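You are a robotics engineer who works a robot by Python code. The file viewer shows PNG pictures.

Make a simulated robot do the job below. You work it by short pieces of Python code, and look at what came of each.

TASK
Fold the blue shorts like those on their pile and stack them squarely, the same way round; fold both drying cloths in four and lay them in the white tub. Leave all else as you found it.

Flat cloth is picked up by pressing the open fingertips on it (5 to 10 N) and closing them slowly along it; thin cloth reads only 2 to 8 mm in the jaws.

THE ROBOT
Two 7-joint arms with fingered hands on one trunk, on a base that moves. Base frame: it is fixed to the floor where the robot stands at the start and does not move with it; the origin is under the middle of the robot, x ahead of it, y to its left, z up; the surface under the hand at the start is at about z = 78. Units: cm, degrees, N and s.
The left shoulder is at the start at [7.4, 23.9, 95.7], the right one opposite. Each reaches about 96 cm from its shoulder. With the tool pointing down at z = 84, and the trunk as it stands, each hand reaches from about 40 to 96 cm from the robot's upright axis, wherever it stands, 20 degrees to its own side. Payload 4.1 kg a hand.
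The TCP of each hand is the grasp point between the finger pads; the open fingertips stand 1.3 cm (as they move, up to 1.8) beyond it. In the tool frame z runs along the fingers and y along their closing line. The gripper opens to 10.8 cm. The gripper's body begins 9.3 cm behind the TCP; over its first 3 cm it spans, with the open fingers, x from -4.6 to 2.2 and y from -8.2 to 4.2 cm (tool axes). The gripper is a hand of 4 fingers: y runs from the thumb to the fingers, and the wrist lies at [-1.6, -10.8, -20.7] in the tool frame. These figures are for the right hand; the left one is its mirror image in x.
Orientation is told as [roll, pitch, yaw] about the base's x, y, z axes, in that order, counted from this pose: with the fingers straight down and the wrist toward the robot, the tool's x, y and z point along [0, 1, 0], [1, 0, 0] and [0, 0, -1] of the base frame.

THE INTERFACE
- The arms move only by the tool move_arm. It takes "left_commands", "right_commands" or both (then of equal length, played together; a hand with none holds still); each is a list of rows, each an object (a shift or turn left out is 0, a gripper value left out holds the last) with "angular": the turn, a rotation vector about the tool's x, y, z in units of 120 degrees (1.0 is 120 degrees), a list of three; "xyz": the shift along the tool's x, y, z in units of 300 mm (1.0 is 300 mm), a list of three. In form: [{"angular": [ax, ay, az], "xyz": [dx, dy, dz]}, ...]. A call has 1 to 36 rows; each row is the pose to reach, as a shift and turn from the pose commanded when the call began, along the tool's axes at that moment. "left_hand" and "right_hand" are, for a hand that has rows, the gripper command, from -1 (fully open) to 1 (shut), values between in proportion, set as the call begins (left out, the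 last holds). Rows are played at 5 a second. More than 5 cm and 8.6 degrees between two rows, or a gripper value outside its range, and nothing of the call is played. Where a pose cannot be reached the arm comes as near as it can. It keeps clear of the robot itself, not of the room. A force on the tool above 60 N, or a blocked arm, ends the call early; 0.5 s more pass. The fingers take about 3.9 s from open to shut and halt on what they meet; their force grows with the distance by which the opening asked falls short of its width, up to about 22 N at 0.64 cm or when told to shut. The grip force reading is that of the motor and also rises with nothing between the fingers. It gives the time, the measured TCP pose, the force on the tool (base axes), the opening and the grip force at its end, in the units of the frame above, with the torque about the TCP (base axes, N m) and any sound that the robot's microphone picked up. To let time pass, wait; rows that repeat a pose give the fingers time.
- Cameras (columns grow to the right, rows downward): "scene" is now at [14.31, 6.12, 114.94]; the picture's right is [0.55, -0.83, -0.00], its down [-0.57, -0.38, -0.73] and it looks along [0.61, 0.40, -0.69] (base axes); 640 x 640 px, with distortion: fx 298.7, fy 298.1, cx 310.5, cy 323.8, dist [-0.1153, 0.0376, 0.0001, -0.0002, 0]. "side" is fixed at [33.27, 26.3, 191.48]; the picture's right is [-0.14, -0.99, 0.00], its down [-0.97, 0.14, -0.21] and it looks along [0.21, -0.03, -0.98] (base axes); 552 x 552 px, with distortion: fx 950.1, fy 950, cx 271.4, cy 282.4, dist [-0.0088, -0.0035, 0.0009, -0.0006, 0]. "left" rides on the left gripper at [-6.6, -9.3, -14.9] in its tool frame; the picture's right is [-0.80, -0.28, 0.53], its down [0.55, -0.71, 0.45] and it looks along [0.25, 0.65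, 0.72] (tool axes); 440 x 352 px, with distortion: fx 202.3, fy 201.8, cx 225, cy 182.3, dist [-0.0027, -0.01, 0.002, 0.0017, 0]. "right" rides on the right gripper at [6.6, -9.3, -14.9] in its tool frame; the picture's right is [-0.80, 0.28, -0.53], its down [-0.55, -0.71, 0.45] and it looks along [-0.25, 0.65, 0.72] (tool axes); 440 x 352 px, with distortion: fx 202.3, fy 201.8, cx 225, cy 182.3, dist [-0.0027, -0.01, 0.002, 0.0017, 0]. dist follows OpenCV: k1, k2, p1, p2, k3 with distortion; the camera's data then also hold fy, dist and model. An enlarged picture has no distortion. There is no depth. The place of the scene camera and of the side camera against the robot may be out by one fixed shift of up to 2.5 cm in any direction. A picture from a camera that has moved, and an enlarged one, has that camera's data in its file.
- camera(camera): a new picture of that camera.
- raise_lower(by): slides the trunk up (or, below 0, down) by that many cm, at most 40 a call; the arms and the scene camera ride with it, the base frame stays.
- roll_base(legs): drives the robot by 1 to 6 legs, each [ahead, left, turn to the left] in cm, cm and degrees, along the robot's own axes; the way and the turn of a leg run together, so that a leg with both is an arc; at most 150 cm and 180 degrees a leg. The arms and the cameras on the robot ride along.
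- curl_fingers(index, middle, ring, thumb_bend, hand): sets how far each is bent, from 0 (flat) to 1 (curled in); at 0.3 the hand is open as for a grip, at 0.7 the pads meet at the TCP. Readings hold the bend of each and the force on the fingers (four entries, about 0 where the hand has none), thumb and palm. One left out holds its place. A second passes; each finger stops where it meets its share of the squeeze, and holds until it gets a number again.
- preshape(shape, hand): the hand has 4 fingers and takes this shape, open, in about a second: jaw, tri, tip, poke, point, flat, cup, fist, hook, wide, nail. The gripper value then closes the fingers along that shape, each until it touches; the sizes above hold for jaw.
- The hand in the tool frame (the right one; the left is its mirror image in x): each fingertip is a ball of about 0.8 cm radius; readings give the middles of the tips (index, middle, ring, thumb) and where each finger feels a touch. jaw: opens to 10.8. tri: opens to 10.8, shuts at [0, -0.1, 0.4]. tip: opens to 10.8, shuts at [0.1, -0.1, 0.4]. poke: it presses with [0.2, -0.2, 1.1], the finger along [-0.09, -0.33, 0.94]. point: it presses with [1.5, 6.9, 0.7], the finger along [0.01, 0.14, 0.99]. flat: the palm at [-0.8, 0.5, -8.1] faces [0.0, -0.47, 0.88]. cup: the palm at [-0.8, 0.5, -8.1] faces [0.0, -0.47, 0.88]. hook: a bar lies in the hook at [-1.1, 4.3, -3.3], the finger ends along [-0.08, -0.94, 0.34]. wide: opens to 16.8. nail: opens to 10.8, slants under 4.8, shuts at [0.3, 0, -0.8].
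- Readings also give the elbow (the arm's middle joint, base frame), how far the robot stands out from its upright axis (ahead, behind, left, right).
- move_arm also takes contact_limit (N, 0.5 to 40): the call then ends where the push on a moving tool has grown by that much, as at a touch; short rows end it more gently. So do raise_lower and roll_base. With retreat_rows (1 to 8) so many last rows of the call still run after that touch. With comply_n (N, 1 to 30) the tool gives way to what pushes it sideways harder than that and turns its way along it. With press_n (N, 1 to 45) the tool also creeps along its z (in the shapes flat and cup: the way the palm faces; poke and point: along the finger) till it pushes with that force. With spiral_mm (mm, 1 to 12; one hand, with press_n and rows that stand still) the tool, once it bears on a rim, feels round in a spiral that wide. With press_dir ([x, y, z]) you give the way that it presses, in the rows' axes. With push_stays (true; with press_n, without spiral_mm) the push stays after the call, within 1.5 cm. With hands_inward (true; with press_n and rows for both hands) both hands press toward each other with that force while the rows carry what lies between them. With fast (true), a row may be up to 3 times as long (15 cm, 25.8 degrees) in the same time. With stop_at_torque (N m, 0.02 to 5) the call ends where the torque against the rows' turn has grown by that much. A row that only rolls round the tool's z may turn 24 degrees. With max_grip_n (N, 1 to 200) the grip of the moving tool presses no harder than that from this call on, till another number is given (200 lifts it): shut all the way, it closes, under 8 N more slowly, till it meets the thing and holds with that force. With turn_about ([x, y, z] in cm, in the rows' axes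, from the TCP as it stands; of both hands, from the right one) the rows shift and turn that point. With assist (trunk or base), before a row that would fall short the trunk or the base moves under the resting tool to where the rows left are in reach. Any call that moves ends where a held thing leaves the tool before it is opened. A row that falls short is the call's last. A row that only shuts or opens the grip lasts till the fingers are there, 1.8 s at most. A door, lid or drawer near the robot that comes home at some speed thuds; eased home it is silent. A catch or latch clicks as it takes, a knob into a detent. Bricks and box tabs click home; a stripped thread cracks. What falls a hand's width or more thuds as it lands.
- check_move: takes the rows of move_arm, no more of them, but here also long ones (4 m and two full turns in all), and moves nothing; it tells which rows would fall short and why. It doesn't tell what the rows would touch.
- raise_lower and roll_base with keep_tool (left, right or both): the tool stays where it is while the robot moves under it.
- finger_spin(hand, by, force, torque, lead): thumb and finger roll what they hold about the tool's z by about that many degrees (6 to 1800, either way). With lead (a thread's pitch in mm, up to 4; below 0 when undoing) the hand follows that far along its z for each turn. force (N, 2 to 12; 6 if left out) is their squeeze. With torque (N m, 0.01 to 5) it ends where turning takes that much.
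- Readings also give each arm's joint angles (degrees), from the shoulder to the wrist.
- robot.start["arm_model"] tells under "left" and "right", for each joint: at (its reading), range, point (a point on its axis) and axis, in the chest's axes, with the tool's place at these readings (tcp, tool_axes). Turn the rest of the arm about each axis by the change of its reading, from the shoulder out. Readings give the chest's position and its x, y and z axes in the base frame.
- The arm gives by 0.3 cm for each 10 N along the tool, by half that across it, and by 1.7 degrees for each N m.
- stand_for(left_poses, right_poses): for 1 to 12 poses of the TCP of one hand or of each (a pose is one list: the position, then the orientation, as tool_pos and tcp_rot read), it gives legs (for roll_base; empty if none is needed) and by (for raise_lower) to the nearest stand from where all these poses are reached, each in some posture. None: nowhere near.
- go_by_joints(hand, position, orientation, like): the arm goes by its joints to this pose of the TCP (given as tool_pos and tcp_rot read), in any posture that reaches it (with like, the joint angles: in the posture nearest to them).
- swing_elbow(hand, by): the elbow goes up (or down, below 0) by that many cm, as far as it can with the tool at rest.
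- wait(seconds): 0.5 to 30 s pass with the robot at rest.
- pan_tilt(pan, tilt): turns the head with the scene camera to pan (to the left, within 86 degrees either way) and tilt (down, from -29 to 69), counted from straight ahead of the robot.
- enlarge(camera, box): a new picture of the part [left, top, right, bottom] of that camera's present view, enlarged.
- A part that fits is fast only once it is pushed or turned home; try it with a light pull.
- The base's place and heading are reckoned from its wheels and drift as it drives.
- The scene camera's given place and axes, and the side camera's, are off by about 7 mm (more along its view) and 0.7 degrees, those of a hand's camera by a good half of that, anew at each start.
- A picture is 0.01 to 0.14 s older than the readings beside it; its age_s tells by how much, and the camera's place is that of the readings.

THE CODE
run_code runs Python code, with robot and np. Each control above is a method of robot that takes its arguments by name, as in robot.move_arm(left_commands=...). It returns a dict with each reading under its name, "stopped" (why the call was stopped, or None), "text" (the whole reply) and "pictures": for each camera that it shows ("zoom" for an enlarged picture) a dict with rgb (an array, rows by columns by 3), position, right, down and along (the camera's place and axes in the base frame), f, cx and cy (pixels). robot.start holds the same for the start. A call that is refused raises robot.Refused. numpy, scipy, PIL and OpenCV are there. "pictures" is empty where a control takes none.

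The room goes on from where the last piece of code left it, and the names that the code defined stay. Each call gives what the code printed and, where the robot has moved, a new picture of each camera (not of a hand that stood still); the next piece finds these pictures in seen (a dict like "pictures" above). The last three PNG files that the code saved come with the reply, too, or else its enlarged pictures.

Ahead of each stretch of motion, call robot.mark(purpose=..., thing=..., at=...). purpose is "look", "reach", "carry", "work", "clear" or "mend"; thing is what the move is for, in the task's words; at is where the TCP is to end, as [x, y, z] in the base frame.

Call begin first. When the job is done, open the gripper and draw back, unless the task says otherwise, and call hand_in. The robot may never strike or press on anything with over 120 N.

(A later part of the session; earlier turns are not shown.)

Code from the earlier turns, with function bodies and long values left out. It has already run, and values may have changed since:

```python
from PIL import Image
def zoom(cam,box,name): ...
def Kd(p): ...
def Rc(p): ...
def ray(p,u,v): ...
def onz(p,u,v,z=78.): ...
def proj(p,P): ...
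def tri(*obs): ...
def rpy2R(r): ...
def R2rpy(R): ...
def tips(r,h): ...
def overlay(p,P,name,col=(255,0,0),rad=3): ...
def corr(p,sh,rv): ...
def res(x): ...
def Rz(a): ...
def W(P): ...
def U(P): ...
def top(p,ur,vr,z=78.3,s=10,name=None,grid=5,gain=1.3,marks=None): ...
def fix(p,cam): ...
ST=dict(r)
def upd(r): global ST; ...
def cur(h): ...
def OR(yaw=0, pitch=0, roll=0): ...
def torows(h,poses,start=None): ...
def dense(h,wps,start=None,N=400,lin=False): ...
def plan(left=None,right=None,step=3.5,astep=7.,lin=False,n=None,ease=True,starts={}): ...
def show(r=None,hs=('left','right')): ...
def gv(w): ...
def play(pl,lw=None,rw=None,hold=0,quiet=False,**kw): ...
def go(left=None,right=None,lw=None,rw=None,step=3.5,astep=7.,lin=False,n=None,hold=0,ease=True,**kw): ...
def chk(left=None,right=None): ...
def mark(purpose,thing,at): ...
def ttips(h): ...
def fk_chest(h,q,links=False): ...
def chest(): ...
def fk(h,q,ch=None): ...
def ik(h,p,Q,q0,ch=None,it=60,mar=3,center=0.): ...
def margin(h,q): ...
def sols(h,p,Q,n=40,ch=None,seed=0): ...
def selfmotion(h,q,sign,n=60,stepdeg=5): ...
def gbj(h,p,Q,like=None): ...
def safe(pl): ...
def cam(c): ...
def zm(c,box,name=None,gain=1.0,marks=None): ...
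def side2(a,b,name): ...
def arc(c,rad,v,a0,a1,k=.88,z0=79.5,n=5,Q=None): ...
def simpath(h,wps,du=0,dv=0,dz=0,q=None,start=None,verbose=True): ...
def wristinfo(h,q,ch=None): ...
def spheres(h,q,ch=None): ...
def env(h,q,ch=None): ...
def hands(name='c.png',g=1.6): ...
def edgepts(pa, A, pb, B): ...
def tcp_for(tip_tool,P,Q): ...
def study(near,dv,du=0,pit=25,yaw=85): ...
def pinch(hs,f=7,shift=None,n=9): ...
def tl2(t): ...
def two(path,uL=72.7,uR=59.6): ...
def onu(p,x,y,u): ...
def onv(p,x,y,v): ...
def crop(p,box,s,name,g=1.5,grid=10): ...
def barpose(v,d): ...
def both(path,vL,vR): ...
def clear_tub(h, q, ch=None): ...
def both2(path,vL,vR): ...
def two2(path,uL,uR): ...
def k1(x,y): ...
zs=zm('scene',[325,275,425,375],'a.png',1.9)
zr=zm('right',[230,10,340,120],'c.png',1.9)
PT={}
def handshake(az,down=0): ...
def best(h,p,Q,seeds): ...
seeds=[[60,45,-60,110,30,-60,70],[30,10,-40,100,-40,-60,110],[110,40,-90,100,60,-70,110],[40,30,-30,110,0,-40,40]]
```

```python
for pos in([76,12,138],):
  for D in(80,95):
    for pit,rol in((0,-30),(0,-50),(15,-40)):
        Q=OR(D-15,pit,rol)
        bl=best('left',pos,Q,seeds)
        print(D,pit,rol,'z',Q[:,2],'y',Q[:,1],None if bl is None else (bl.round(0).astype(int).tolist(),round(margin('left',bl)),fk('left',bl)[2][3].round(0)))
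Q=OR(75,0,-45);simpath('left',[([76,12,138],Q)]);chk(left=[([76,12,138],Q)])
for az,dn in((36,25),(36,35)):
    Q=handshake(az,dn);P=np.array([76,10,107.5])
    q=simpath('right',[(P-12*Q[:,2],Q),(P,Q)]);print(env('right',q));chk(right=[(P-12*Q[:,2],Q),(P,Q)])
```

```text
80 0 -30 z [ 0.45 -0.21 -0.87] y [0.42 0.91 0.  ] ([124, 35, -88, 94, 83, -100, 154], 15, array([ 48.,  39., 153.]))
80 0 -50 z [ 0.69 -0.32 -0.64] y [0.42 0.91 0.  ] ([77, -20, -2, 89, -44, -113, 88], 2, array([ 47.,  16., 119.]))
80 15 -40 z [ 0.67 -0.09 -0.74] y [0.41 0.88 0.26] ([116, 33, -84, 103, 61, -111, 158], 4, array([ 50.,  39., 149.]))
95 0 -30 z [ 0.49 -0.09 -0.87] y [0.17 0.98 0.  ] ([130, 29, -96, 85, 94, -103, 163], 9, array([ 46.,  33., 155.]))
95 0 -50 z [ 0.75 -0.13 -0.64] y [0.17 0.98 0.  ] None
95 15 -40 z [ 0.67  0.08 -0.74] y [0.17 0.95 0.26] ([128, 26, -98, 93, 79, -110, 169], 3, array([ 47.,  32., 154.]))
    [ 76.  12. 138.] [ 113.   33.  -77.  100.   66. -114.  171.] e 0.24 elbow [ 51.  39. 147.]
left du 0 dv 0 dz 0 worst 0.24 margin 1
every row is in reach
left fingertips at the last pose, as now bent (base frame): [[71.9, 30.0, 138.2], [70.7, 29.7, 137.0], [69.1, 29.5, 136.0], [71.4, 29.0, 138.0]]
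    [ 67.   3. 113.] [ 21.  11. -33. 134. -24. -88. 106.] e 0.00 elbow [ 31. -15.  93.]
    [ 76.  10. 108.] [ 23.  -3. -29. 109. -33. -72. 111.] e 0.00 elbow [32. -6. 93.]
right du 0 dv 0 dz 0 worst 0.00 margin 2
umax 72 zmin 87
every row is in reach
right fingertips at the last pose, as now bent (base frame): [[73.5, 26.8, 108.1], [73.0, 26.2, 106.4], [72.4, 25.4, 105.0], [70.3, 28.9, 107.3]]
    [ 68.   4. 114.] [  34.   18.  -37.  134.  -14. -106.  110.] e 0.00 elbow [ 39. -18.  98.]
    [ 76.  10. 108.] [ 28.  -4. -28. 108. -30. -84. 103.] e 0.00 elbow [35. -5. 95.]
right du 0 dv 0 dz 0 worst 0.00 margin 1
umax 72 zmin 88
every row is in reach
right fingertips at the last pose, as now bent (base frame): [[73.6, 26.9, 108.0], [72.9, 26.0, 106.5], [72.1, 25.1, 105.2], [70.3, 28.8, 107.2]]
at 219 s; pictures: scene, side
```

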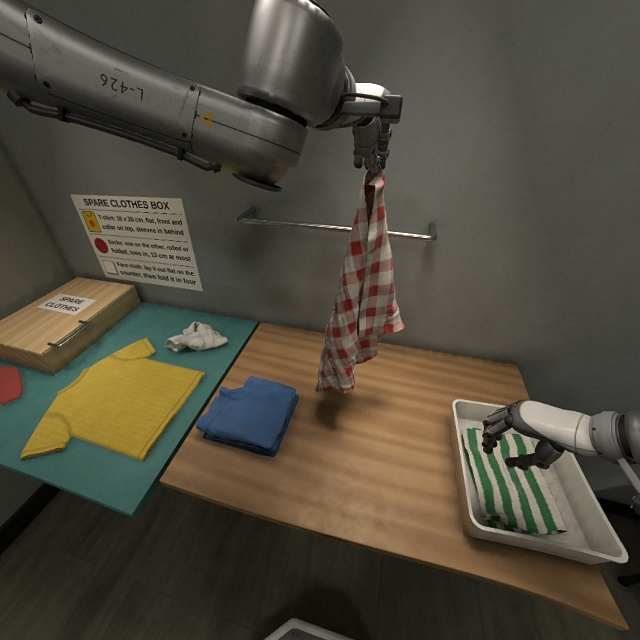

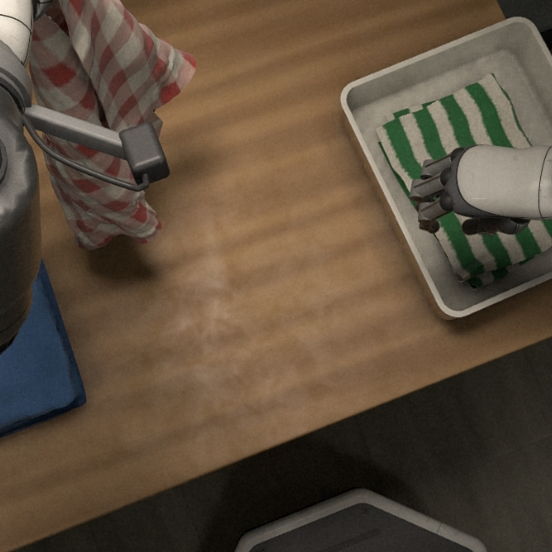

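```python
mark('reach','checked drying cloth',[77,12,107.5])
Qh=handshake(33,28)
pl=plan(left=[([76,15,138],OR(70,5,-27))],right=[([60,-5,106],OR(0,35,20)),([63.5,2,113],Qh)],step=2.5,astep=4.5)
print(len(pl['left']))
if safe(pl): r=play(pl,rw=4.5)
print(ST['left_joint angles'],ST['right_joint angles'],ST['left_fingertips'])
r=upd(robot.wait(seconds=5))
zs=zm('scene',[330,240,490,400],'a.png',1.9)
zr=zm('right',[80,60,340,320],'c.png',1.9)
```

```text
29
left pos [ 76.03  15.07 138.03] rpy [-27.   -4.9  69.7] F [-0.02 -0.92 -1.1 ] w 0.0 gf 21.6 [0.1, 0.0, 0.0, 0.1, 0.1, 0.1] elbow [ 45.32  37.97 156.1 ]
right pos [ 63.53   2.06 112.93] rpy [ 61.9   0.  -57.2] F [-1.21 -2.9   0.  ] w 4.4 gf 0.0 [0.0, 0.1, 0.0, 0.0, 0.0, 0.0] elbow [ 32.58 -16.36  94.  ]
NOTE ["left joints allow a turn about the tool's z of: [120.0, -50.0]", "right joints allow a turn about the tool's z of: [20.0, -360.0]"]
[129.9, 34.8, -97.2, 93.7, 89.0, -99.4, 154.0] [23.3, 14.4, -40.1, 139.0, -29.2, -102.4, 114.1] [[-0.7, 0.56, 0.42], [1.03, 0.29, 0.42], [2.81, 0.02, 0.01], [-0.17, -0.39, 0.24]]
at 231 s; pictures: scene, right, left, side, a.png, c.png
```

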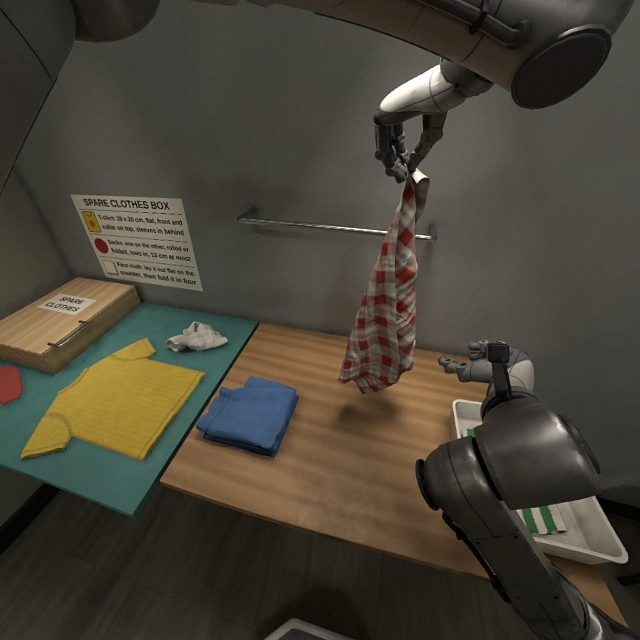

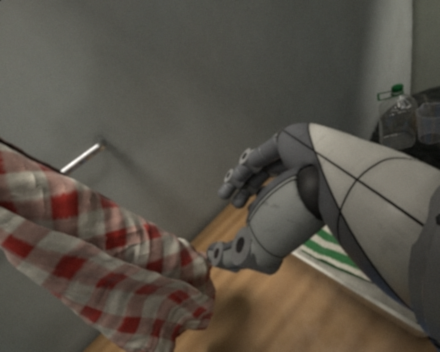

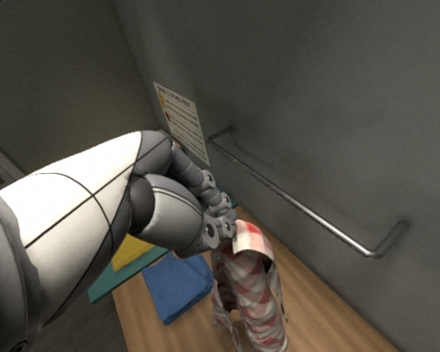

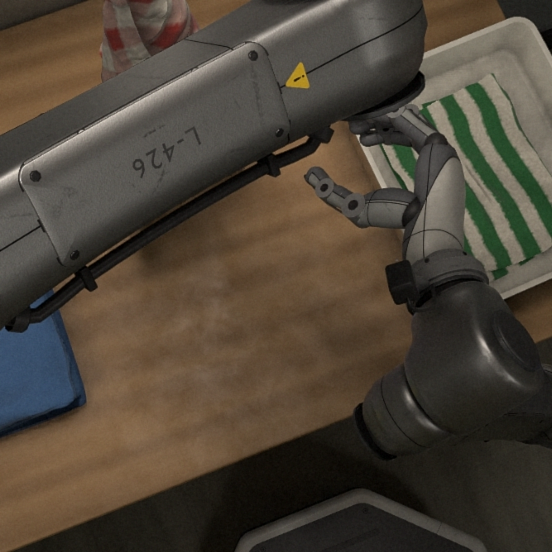

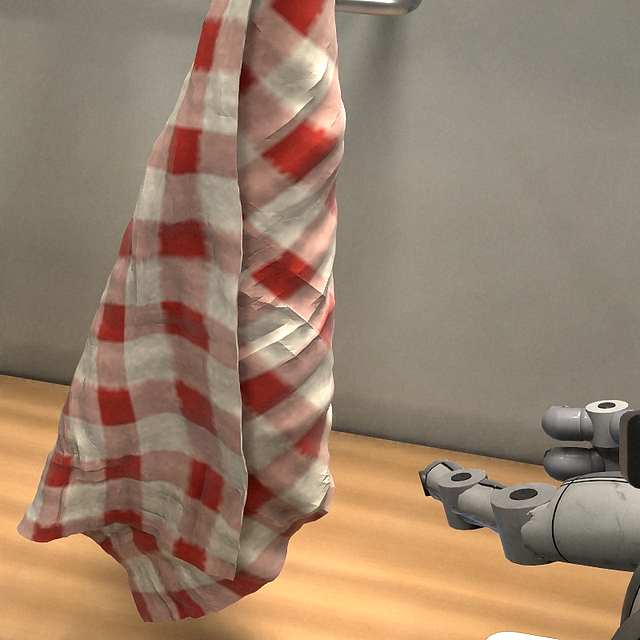

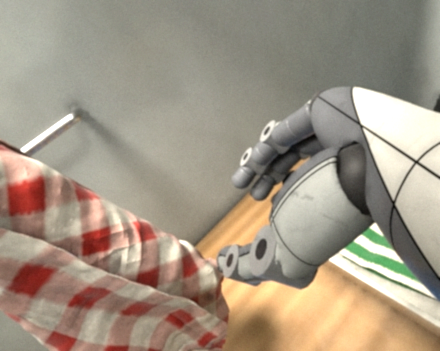

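```python
ims=[]
for i in range(3):
    p=robot.enlarge(camera='scene',box=[300,150,480,420])['pictures']['zoom'];ims.append(Image.fromarray(np.clip(p['rgb']*1.8,0,255).astype(np.uint8)).crop((140,0,500,640)))
    if i<2: r=upd(robot.wait(seconds=0.7))
I=Image.new('RGB',(1080,640));[I.paste(m,(360*i,0)) for i,m in enumerate(ims)];I.save('a.png')
zl=zm('left',[180,200,340,352],'b.png',1.9)
zr=zm('right',[0,110,240,352],'c.png',1.9)
```

```text
at 236 s; pictures: scene, side, a.png, b.png, c.png
```

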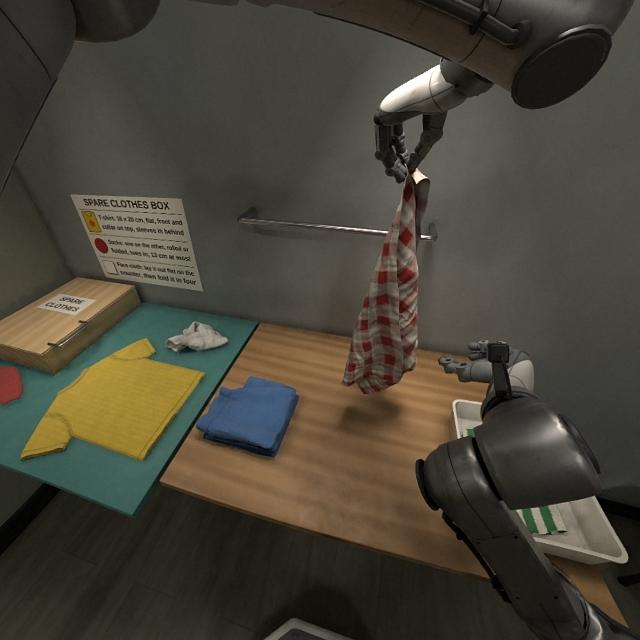

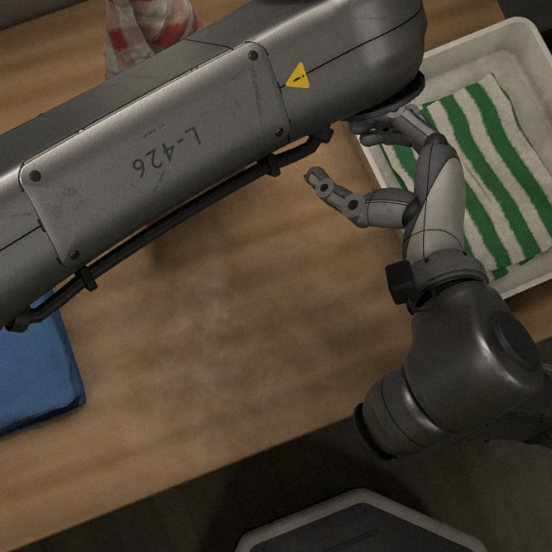

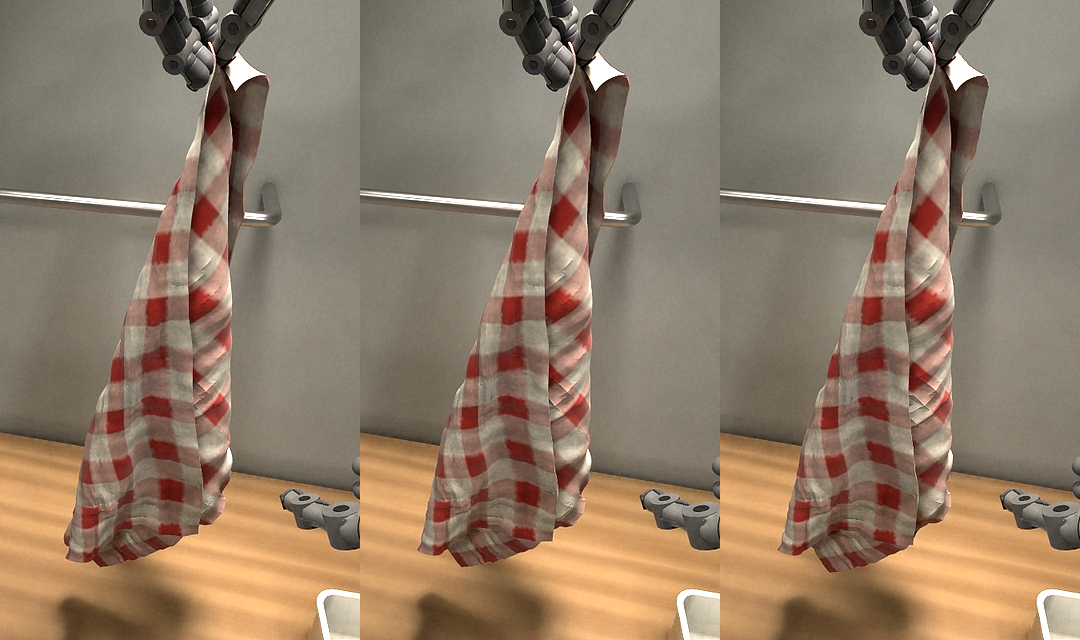

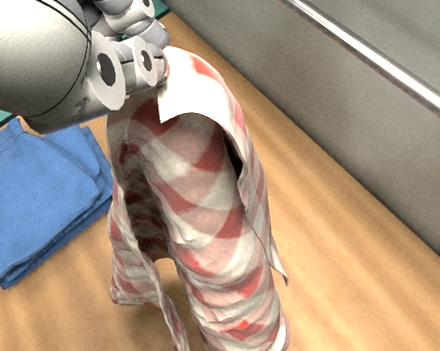

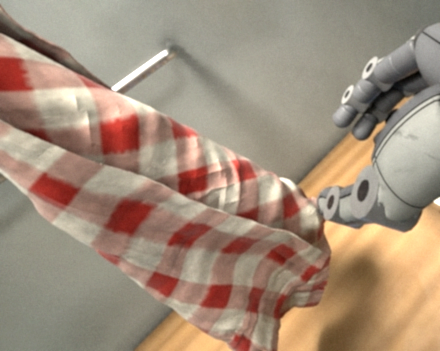

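```python
print('cam',U(zl['position']))
for z in(104,105.5,107): print('C',U(onz(zl,287,285,z)))
for (x,y,z) in[(270,232,108),(268,195,110),(240,170,122),(250,215,114),(289,335,100),(200,290,110),(112,303,92),(158,262,105)]: print((x,y),U(onz(zl,x,y,z)))
top(fix(robot.camera(camera='left')['pictures']['left'],'left'),(62,95),(0,32),z=105.5,s=20,name='a.png',gain=1.9)
zd=zm('side',[80,0,220,100],'b.png',1.9)
```

```text
cam [ 71.48   5.36 153.41]
C [ 81.69   8.8  104.  ]
C [ 81.38   8.69 105.5 ]
C [ 81.07   8.59 107.  ]
(270, 232) [ 82.63  11.91 108.  ]
(268, 195) [ 84.13  13.67 110.  ]
(240, 170) [ 80.38  13.53 122.  ]
(250, 215) [ 80.85  12.76 114.  ]
(289, 335) [ 79.84   6.52 100.  ]
(200, 290) [ 75.03  12.17 110.  ]
(112, 303) [68.13 19.97 92.  ]
(158, 262) [ 73.85  16.81 105.  ]
at 236 s; pictures: a.png, b.png
```

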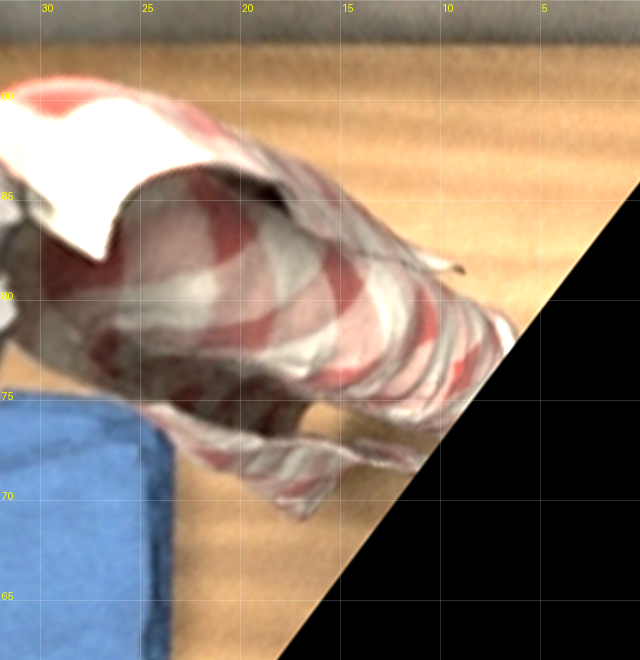

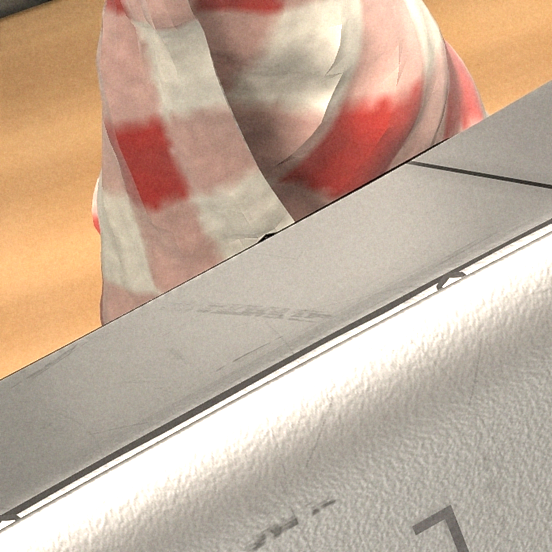

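```python
mark('work','checked drying cloth',[76,11,123])
Q1=OR(35,15,-12)
pl=plan(left=[([76.5,23,135],Q1)],step=1.0,astep=3.2)
if safe(pl): r=play(pl,hold=4)
zs=zm('scene',[290,200,470,420],'b.png',1.9)
pl=plan(left=[([76.5,21,130],Q1),([76.5,16,125.5],Q1),([76.5,11,124],Q1)],step=1.3)
if safe(pl): r=play(pl,hold=5)
print(ST['left_joint angles'],ST['left_fingertips'])
zs=zm('scene',[320,270,490,440],'a.png',1.9)
zr=zm('right',[0,90,262,352],'c.png',1.9)
```

```text
left pos [ 76.45  22.98 134.99] rpy [-12.5 -15.   35.4] F [-0.39 -0.32 -1.5 ] w 0.0 gf 22.2 [0.0, 0.1, 0.0, 0.1, 0.0, 0.0] elbow [ 43.78  49.14 154.8 ]
NOTE ["left joints allow a turn about the tool's z of: [250.0, -110.0]"]
left pos [ 76.43  10.97 123.89] rpy [-11.9 -15.1  34.9] F [-0.08  0.95 -1.2 ] w 0.0 gf 22.0 [0.0, 0.0, 0.0, 0.0, 0.0, 0.0] elbow [ 49.39  38.23 150.3 ]
NOTE ["left joints allow a turn about the tool's z of: [90.0, -60.0]"]
[120.4, 32.5, -102.8, 105.7, 68.9, -85.7, 136.6] [[-0.71, 0.78, 0.45], [1.02, 0.46, 0.5], [2.81, 0.02, 0.01], [-0.23, -0.33, 0.25]]
at 246 s; pictures: scene, left, side, b.png, a.png, c.png
```

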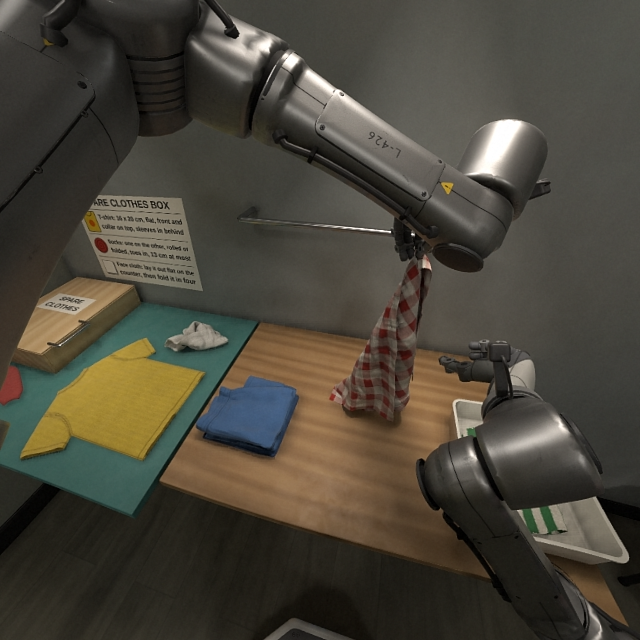

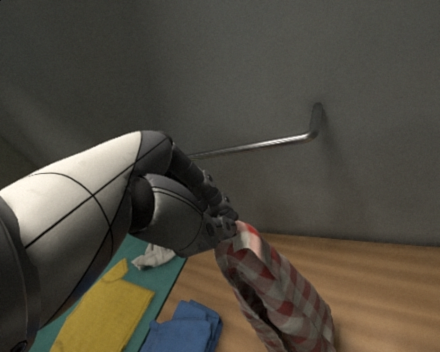

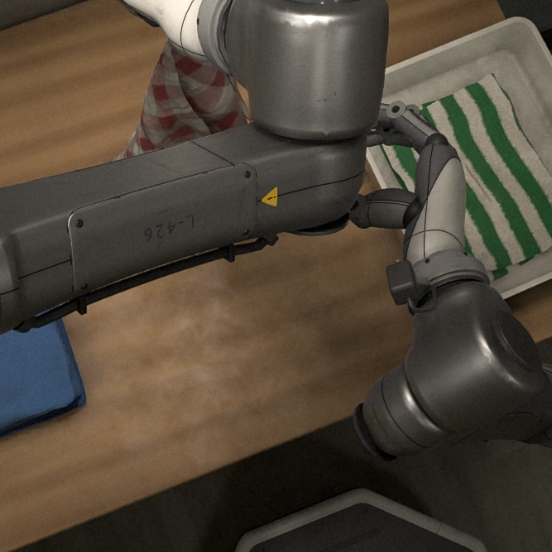

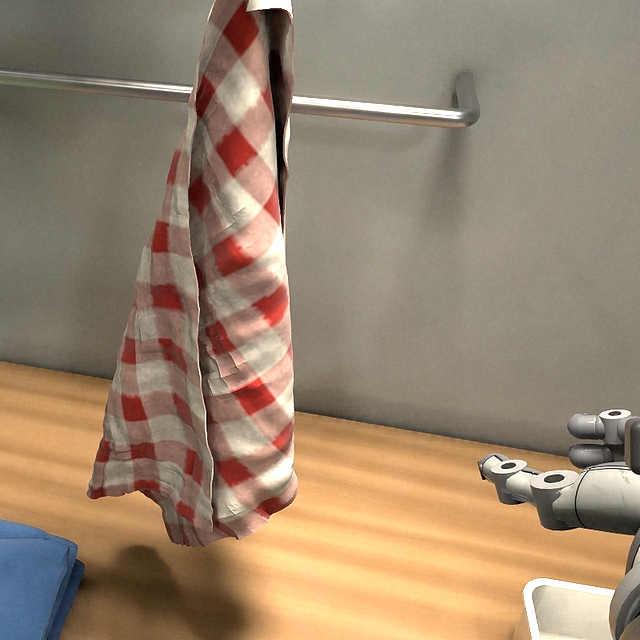

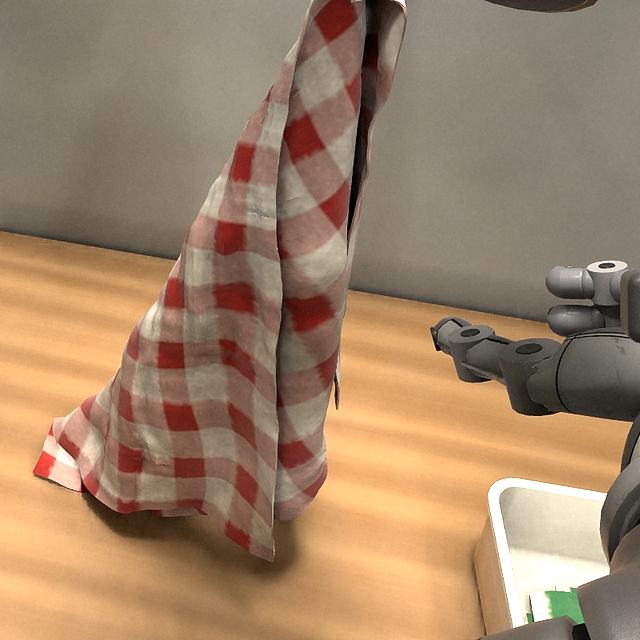

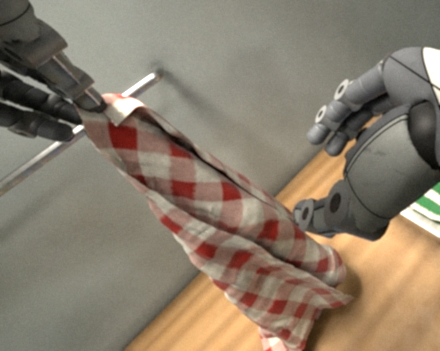

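```python
Qh=handshake(20,38)
pl=plan(left=[([77,4,121.5],Q1)],right=[([63,-7,104],Qh)],step=1.2,astep=4)
if safe(pl): r=play(pl,hold=5)
print(ST['left_joint angles'],ST['right_joint angles'],ST['left_fingertips'],env('right',ST['right_joint angles']))
zs=zm('scene',[340,290,500,450],'a.png',1.9)
zr=zm('right',[40,130,262,352],'c.png',1.9)
```

```text
left pos [ 77.01   4.01 121.45] rpy [-11.9 -15.1  34.9] F [ 0.59 -0.55 -0.7 ] w 0.0 gf 22.3 [0.0, 0.0, 0.1, 0.0, 0.1, 0.0] elbow [ 50.42  31.4  147.8 ]
right pos [ 63.04  -6.99 104.  ] rpy [ 52.4   0.2 -69.9] F [-0.23  1.19  2.6 ] w 4.4 gf 0.1 [0.0, 0.1, 0.0, 0.0, 0.0, 0.0] elbow [ 25.47 -18.56  91.6 ]
NOTE ["left joints allow a turn about the tool's z of: [100.0, -70.0]", "right joints allow a turn about the tool's z of: [30.0, -360.0]"]
[119.1, 21.7, -102.1, 95.4, 70.0, -86.1, 137.0] [12.0, 16.2, -33.9, 134.2, -33.0, -100.5, 113.5] [[-0.71, 0.78, 0.45], [1.02, 0.46, 0.5], [2.81, 0.02, 0.01], [-0.23, -0.33, 0.25]] umax 58 zmin 85
at 254 s; pictures: scene, right, left, side, a.png, c.png
```

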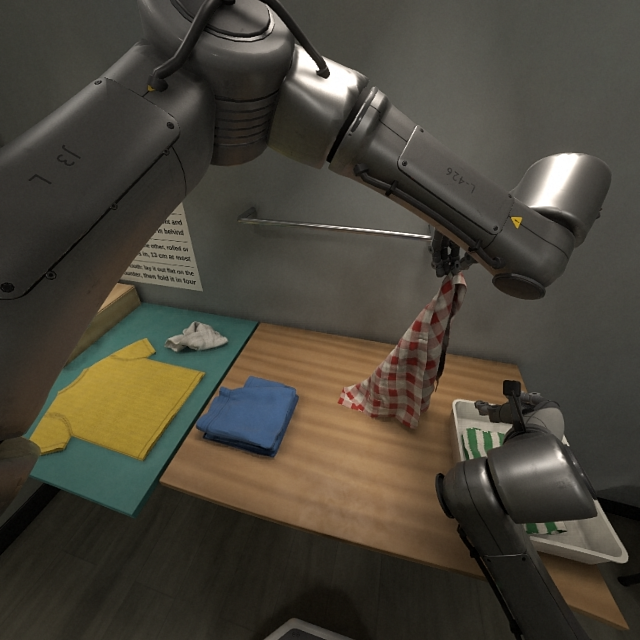

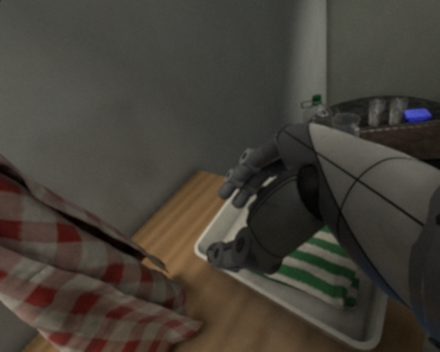

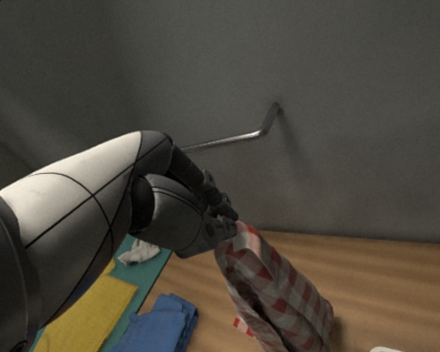

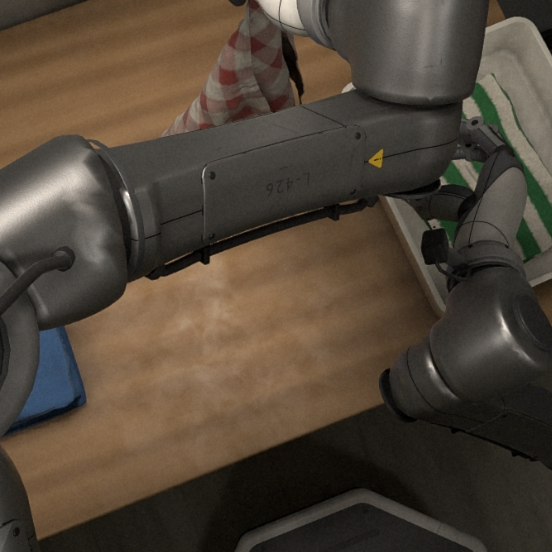

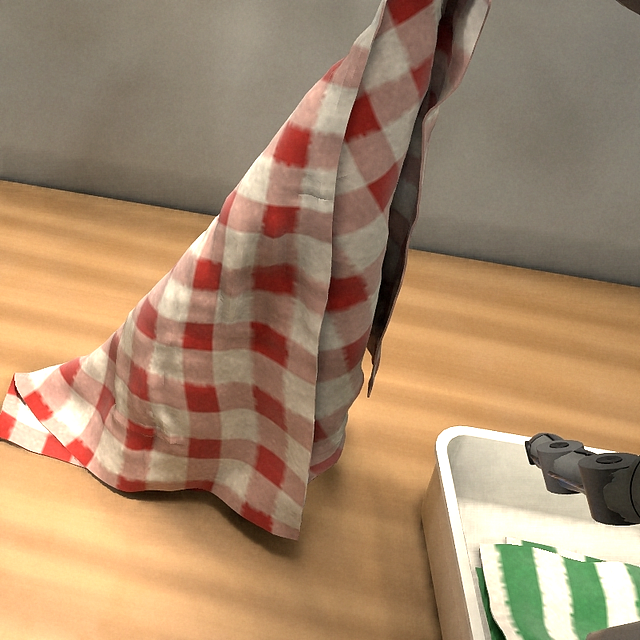

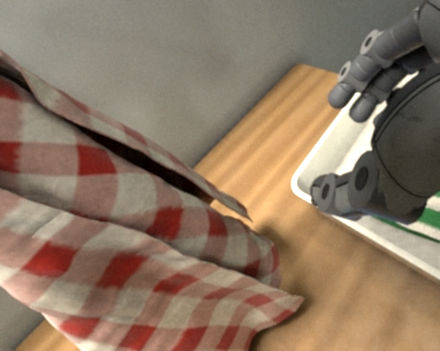

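```python
zs=zm('scene',[410,345,470,405],'a.png',2.2)
zr=zm('right',[100,205,200,305],'c.png',2.2)
zd=zm('side',[255,20,345,110],'b.png',2.2)
print(U(zs['position']),U(zr['position']))
```

```text
[ 24.41  16.89 145.86] [ 52.52  -0.93 118.26]
at 254 s; pictures: a.png, c.png, b.png
```

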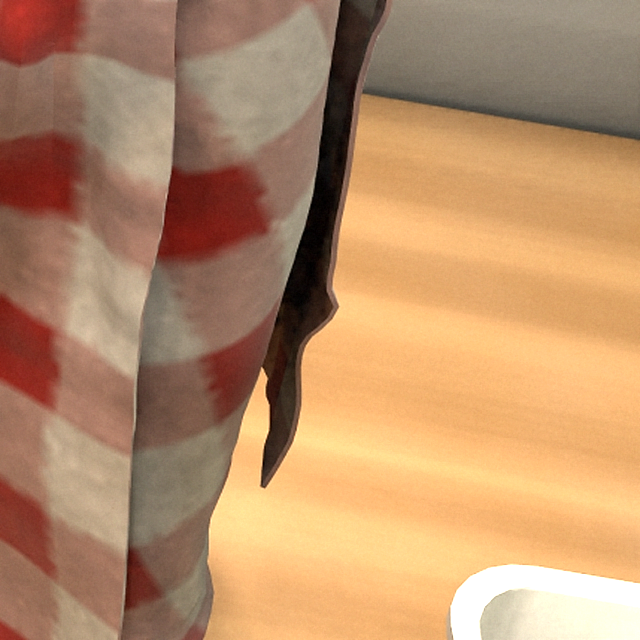

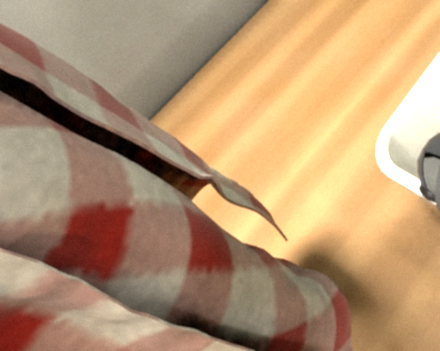

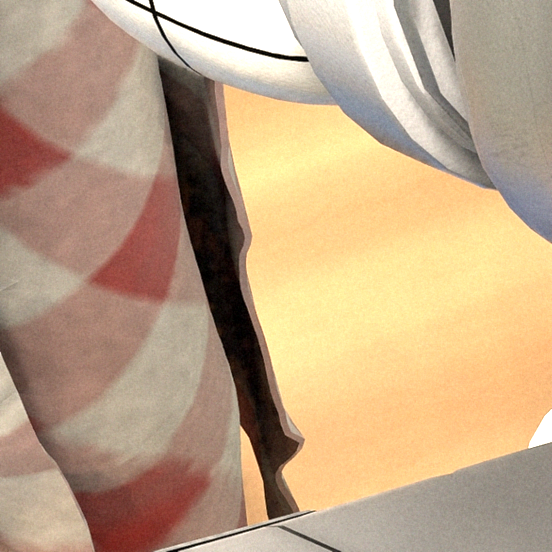

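```python
for n,obs in [('C',[(zs,263,487),(zr,287,240)]),('kink',[(zs,337,306),(zr,210,176)]),('flute red',[(zs,272,228),(zr,132,209)]),('flute red2',[(zs,218,420),(zr,186,272)]),('hem mid',[(zs,299,420),(zr,250,200)])]:
    P,e=tri(*obs);PT[n]=U(P);print(n,U(P),e)
for z in(88.5,89.5,90.5,92): print('long hem',z,U(onz(zs,263,368,z)),U(onz(zr,190,200,z)))
top(zr,(70,90),(-6,12),z=PT['C'][2],s=30,name='a.png',gain=2.2)
```

```text
C [76.36 -0.75 89.35] [0.09, 0.09]
kink [76.15 -0.71 95.97] [0.11, 0.11]
flute red [74.74  1.62 99.17] [0.01, 0.01]
flute red2 [72.55  2.06 96.26] [0.72, 0.72]
hem mid [76.85 -1.01 91.93] [0.5, 0.5]
long hem 88.5 [81.01 -1.29 88.5 ] [84.19  0.84 88.5 ]
long hem 89.5 [80.03 -0.97 89.5 ] [83.13  0.78 89.5 ]
long hem 90.5 [79.04 -0.65 90.5 ] [82.06  0.72 90.5 ]
long hem 92 [77.56 -0.18 92.  ] [80.47  0.63 92.  ]
at 254 s; pictures: a.png
```

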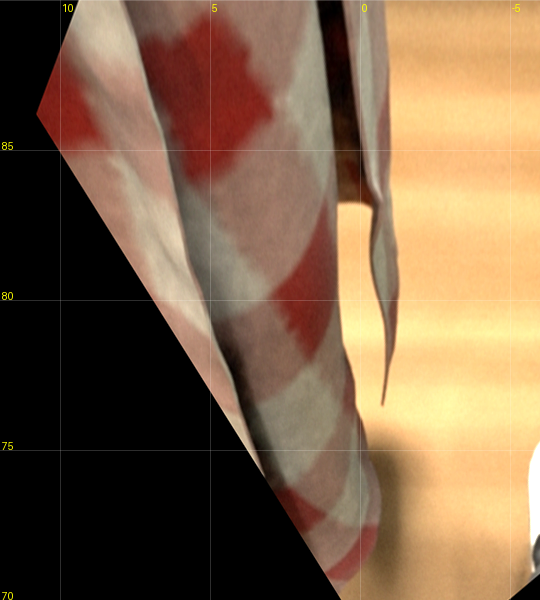

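```python
pl=plan(left=[([71.5,0.5,121.8],Q1)],step=1.0)
if safe(pl): r=play(pl,hold=6)
print(ST['left_fingertips'])
zs=zm('scene',[410,350,500,440],'a.png',2.2)
zr=zm('right',[100,215,230,345],'c.png',2.2)
```

```text
left pos [ 71.49   0.56 121.83] rpy [-11.7 -14.7  34.8] F [ 0.63  0.05 -1.6 ] w 0.0 gf 22.2 [0.0, 0.1, 0.0, 0.0, 0.0, 0.0] elbow [ 49.19  28.81 149.1 ]
NOTE ["left joints allow a turn about the tool's z of: [110.0, -50.0]"]
[[-0.71, 0.78, 0.45], [1.02, 0.46, 0.5], [2.81, 0.02, 0.01], [-0.23, -0.33, 0.25]]
at 258 s; pictures: scene, left, side, a.png, c.png
```

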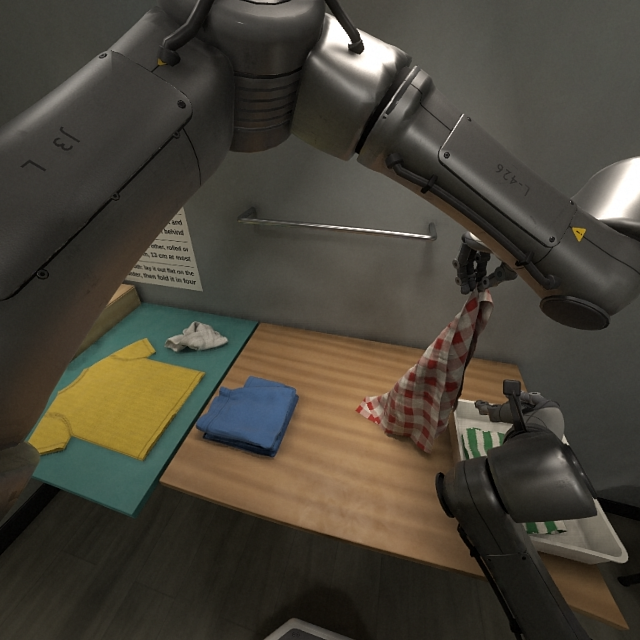

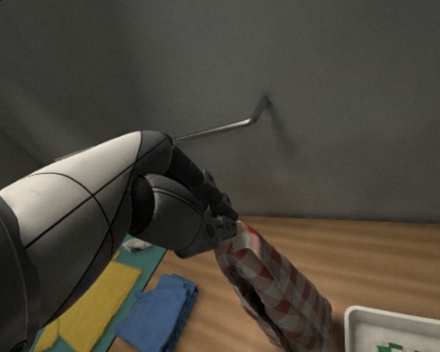

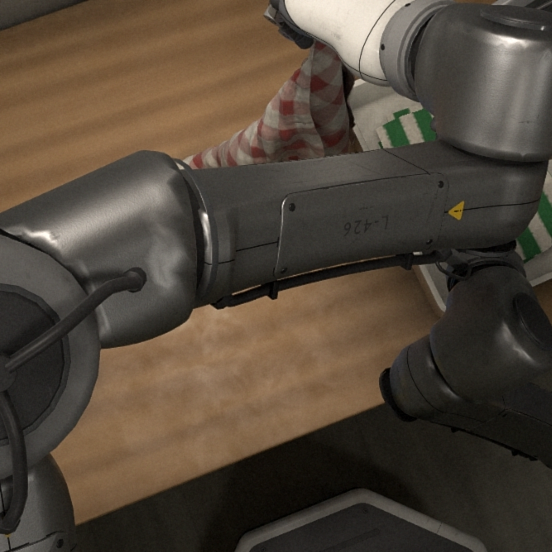

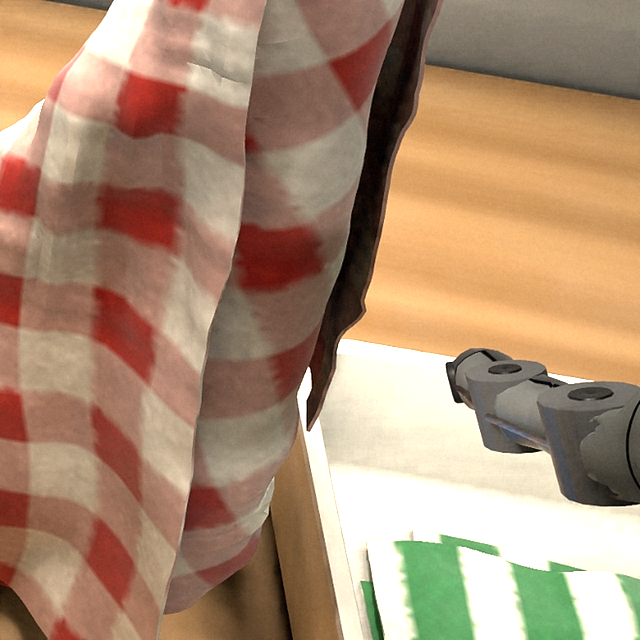

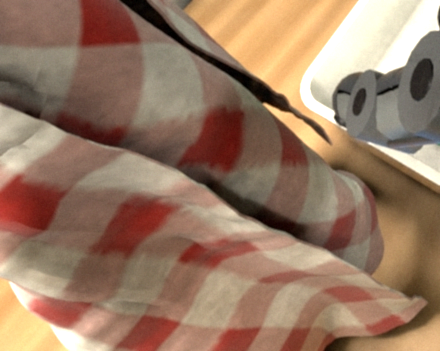

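```python
for n,obs in [('C',[(zs,309,431),(zr,332,144)]),('kink',[(zs,365,311),(zr,276,95)]),('flute red',[(zs,322,262),(zr,243,116)]),('flute red2',[(zs,278,400),(zr,280,167)]),('hem up',[(zs,383,215),(zr,222,52)])]:
    P,e=tri(*obs);PT[n]=U(P);print(n,U(P),e)
for (x,y) in[(300,135),(330,165),(270,108)]:
    print([onu(zr,x,y,u).round(1).tolist() for u in(68,70,72,74)])
print([onu(zs,298,395,u).round(1).tolist() for u in(68,70,72,74)])
print([onu(zs,310,368,u).round(1).tolist() for u in(72,74,76,78)])
print(ST['right_fingertips'])
```

```text
C [70.66 -4.66 89.94] [0.17, 0.17]
kink [69.56 -3.98 97.69] [0.27, 0.27]
flute red [69.29 -2.25 99.33] [0.05, 0.05]
flute red2 [68.52 -2.01 94.66] [0.77, 0.77]
hem up [ 70.09  -3.51 101.51] [0.31, 0.31]
[[68.0, -3.2, 96.9], [70.0, -3.5, 94.1], [72.0, -3.8, 91.3], [74.0, -4.1, 88.6]]
[[68.0, -3.3, 93.4], [70.0, -3.6, 90.2], [72.0, -3.9, 86.9], [74.0, -4.2, 83.7]]
[[68.0, -3.1, 99.7], [70.0, -3.4, 97.3], [72.0, -3.6, 94.9], [74.0, -3.9, 92.5]]
[[68.0, -2.8, 94.6], [70.0, -3.7, 92.2], [72.0, -4.6, 89.9], [74.0, -5.5, 87.5]]
[[72.0, -4.5, 91.4], [74.0, -5.4, 89.1], [76.0, -6.3, 86.8], [78.0, -7.2, 84.5]]
[[0.89, 2.97, 0.45], [-1.02, 3.0, 0.44], [-2.75, 3.13, 0.13], [-0.33, -3.16, 0.29]]
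at 258 s; pictures: none, as the robot has not moved
```

```python
Qh=handshake(33,35);th=np.array(ST['right_fingertips'][3])
mark('reach','checked drying cloth',tcp_for(th,[73,-3.5,91.8],Qh))
w=[(tcp_for(th,[65,-6.5,96],Qh),Qh),(tcp_for(th,[68,-4.7,92],Qh),Qh)]
q=simpath('right',w+[(tcp_for(th,[73,-3.5,91.8],Qh),Qh)]);print(env('right',q),clear_tub('right',q))
pl=plan(right=w,step=1.6,astep=4)
if safe(pl): r=play(pl,hold=2)
print(ttips('right'),ST['right_joint angles'],env('right',ST['right_joint angles']))
zs=zm('scene',[410,360,510,460],'a.png',2.2)
zr=zm('right',[140,150,290,300],'c.png',2.2)
```

```text
[66. -9. 97.] [  0.   8. -18. 125. -22. -68.  97.] e 0.00 elbow [ 18. -15.  89.]
    [70. -7. 92.] [  1.   7. -18. 115. -25. -59. 100.] e 0.00 elbow [ 19. -13.  89.]
    [75. -6. 92.] [  8.   5. -17. 106. -25. -58. 102.] e 0.00 elbow [ 23. -13.  90.]
right du 0 dv 0 dz 0 worst 0.00 margin 11
umax 71 zmin 83 92.8
right pos [69.63 -7.44 92.38] rpy [ 54.6   0.1 -57.1] F [-2.05 -1.26  0.  ] w 4.4 gf 0.0 [0.0, 0.0, 0.1, 0.1, 0.0, 0.0] elbow [ 20.86 -23.21  92.  ]
NOTE ["right joints allow a turn about the tool's z of: [80.0, -340.0]"]
[[ 71.98  -9.45  92.84]
 [ 71.06 -10.08  91.29]
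 [ 70.08 -10.87  90.06]
 [ 67.95  -4.76  91.95]] [5.3, 22.9, -30.5, 115.5, -24.6, -64.9, 120.0] umax 65 zmin 85
at 261 s; pictures: scene, right, side, a.png, c.png
```

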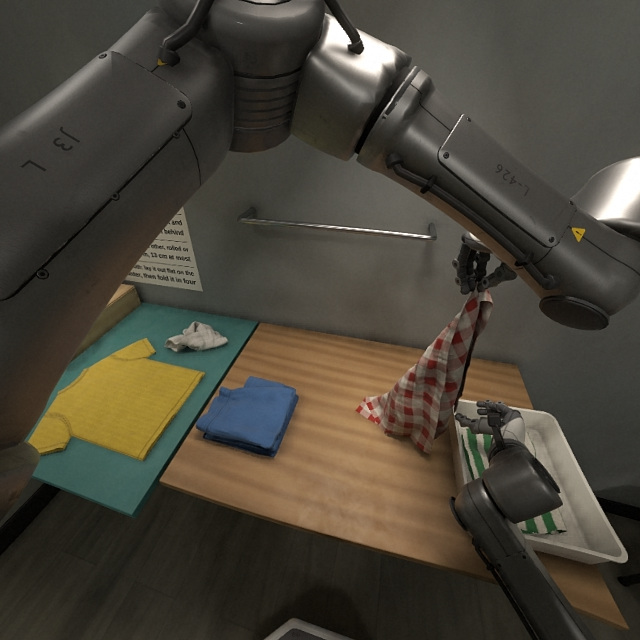

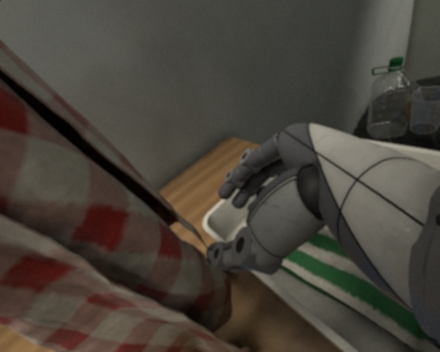

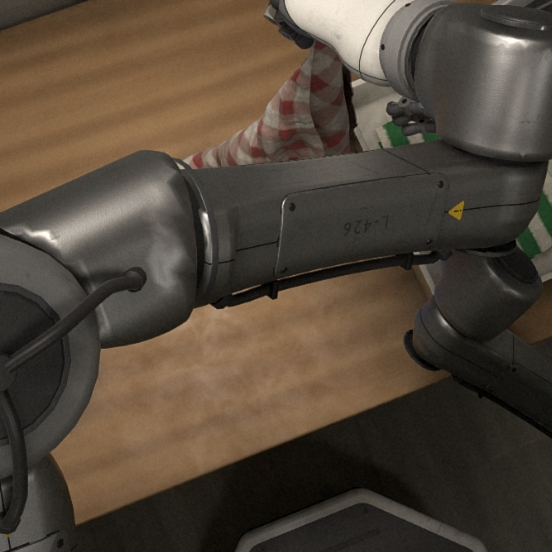

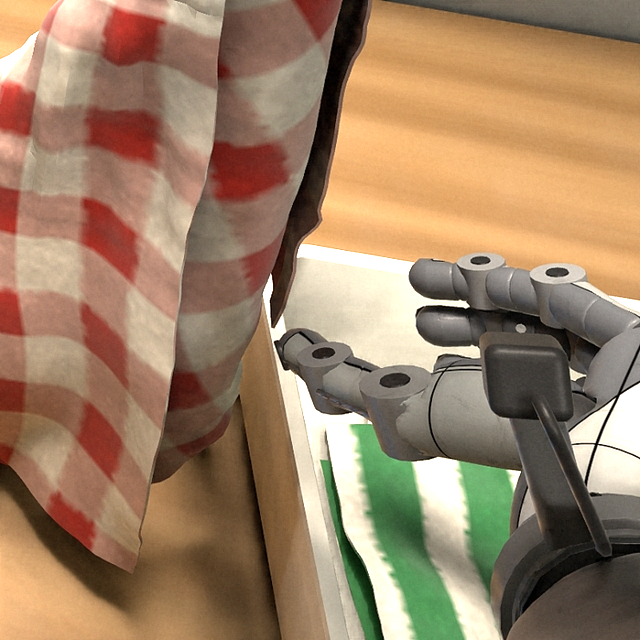

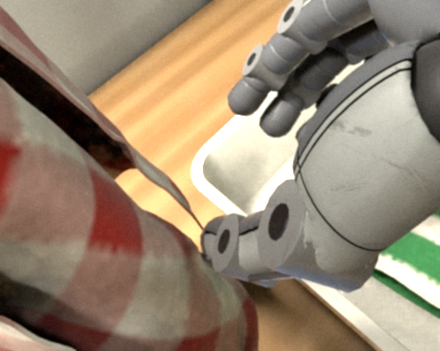

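```python
t=ttips('right')[3];print('thumb',t,proj(zs,W(t)),proj(zr,W(t)))
for n,obs in [('C',[(zs,273,328),(zr,203,232)]),('kink',[(zs,322,218),(zr,131,147)]),('thumb',[(zs,300,347),(zr,216,240)])]:
    P,e=tri(*obs);print(n,U(P),e)
print(proj(zr,W(PT['C'])),proj(zs,W(PT['C'])))
for xy in[(185,203),(165,183),(185,228),(160,210)]: print(xy,[onu(zr,*xy,u).round(1).tolist() for u in(69,70.5,72)])
```

```text
thumb [67.95 -4.76 91.95] [300.9 351.2] [221.51 248.21]
C [70.65 -4.75 89.78] [0.1, 0.1]
kink [70.97 -4.7  95.75] [0.08, 0.08]
thumb [68.37 -4.83 91.79] [0.09, 0.09]
[201.25 233.34] [271.74 322.22]
(185, 203) [[69.0, -4.8, 93.8], [70.5, -4.9, 92.2], [72.0, -5.0, 90.5]]
(165, 183) [[69.0, -4.7, 95.2], [70.5, -4.8, 93.7], [72.0, -4.9, 92.2]]
(185, 228) [[69.0, -4.3, 92.9], [70.5, -4.3, 91.1], [72.0, -4.3, 89.3]]
(160, 210) [[69.0, -4.0, 94.4], [70.5, -4.0, 92.8], [72.0, -4.0, 91.3]]
at 261 s; pictures: none, as the robot has not moved
```

```python
r=go(right=[(tcp_for(th,[69.3,-3.2,92],Qh),Qh)],n=4,ease=False,hold=2)
zs=zm('scene',[430,380,490,440],'a.png',2.2)
zr=zm('right',[150,170,260,280],'c.png',2.2)
print(ttips('right')[3])
```

```text
right pos [70.96 -5.85 92.49] rpy [ 55.1   0.  -57.1] F [-1.95 -1.28  1.1 ] w 4.4 gf 0.0 [0.0, 0.1, 0.0, 0.0, 0.0, 0.0] elbow [ 22.43 -22.25  91.9 ]
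NOTE ["right joints allow a turn about the tool's z of: [80.0, -340.0]"]
[69.28 -3.17 92.05]
at 263 s; pictures: scene, right, side, a.png, c.png
```

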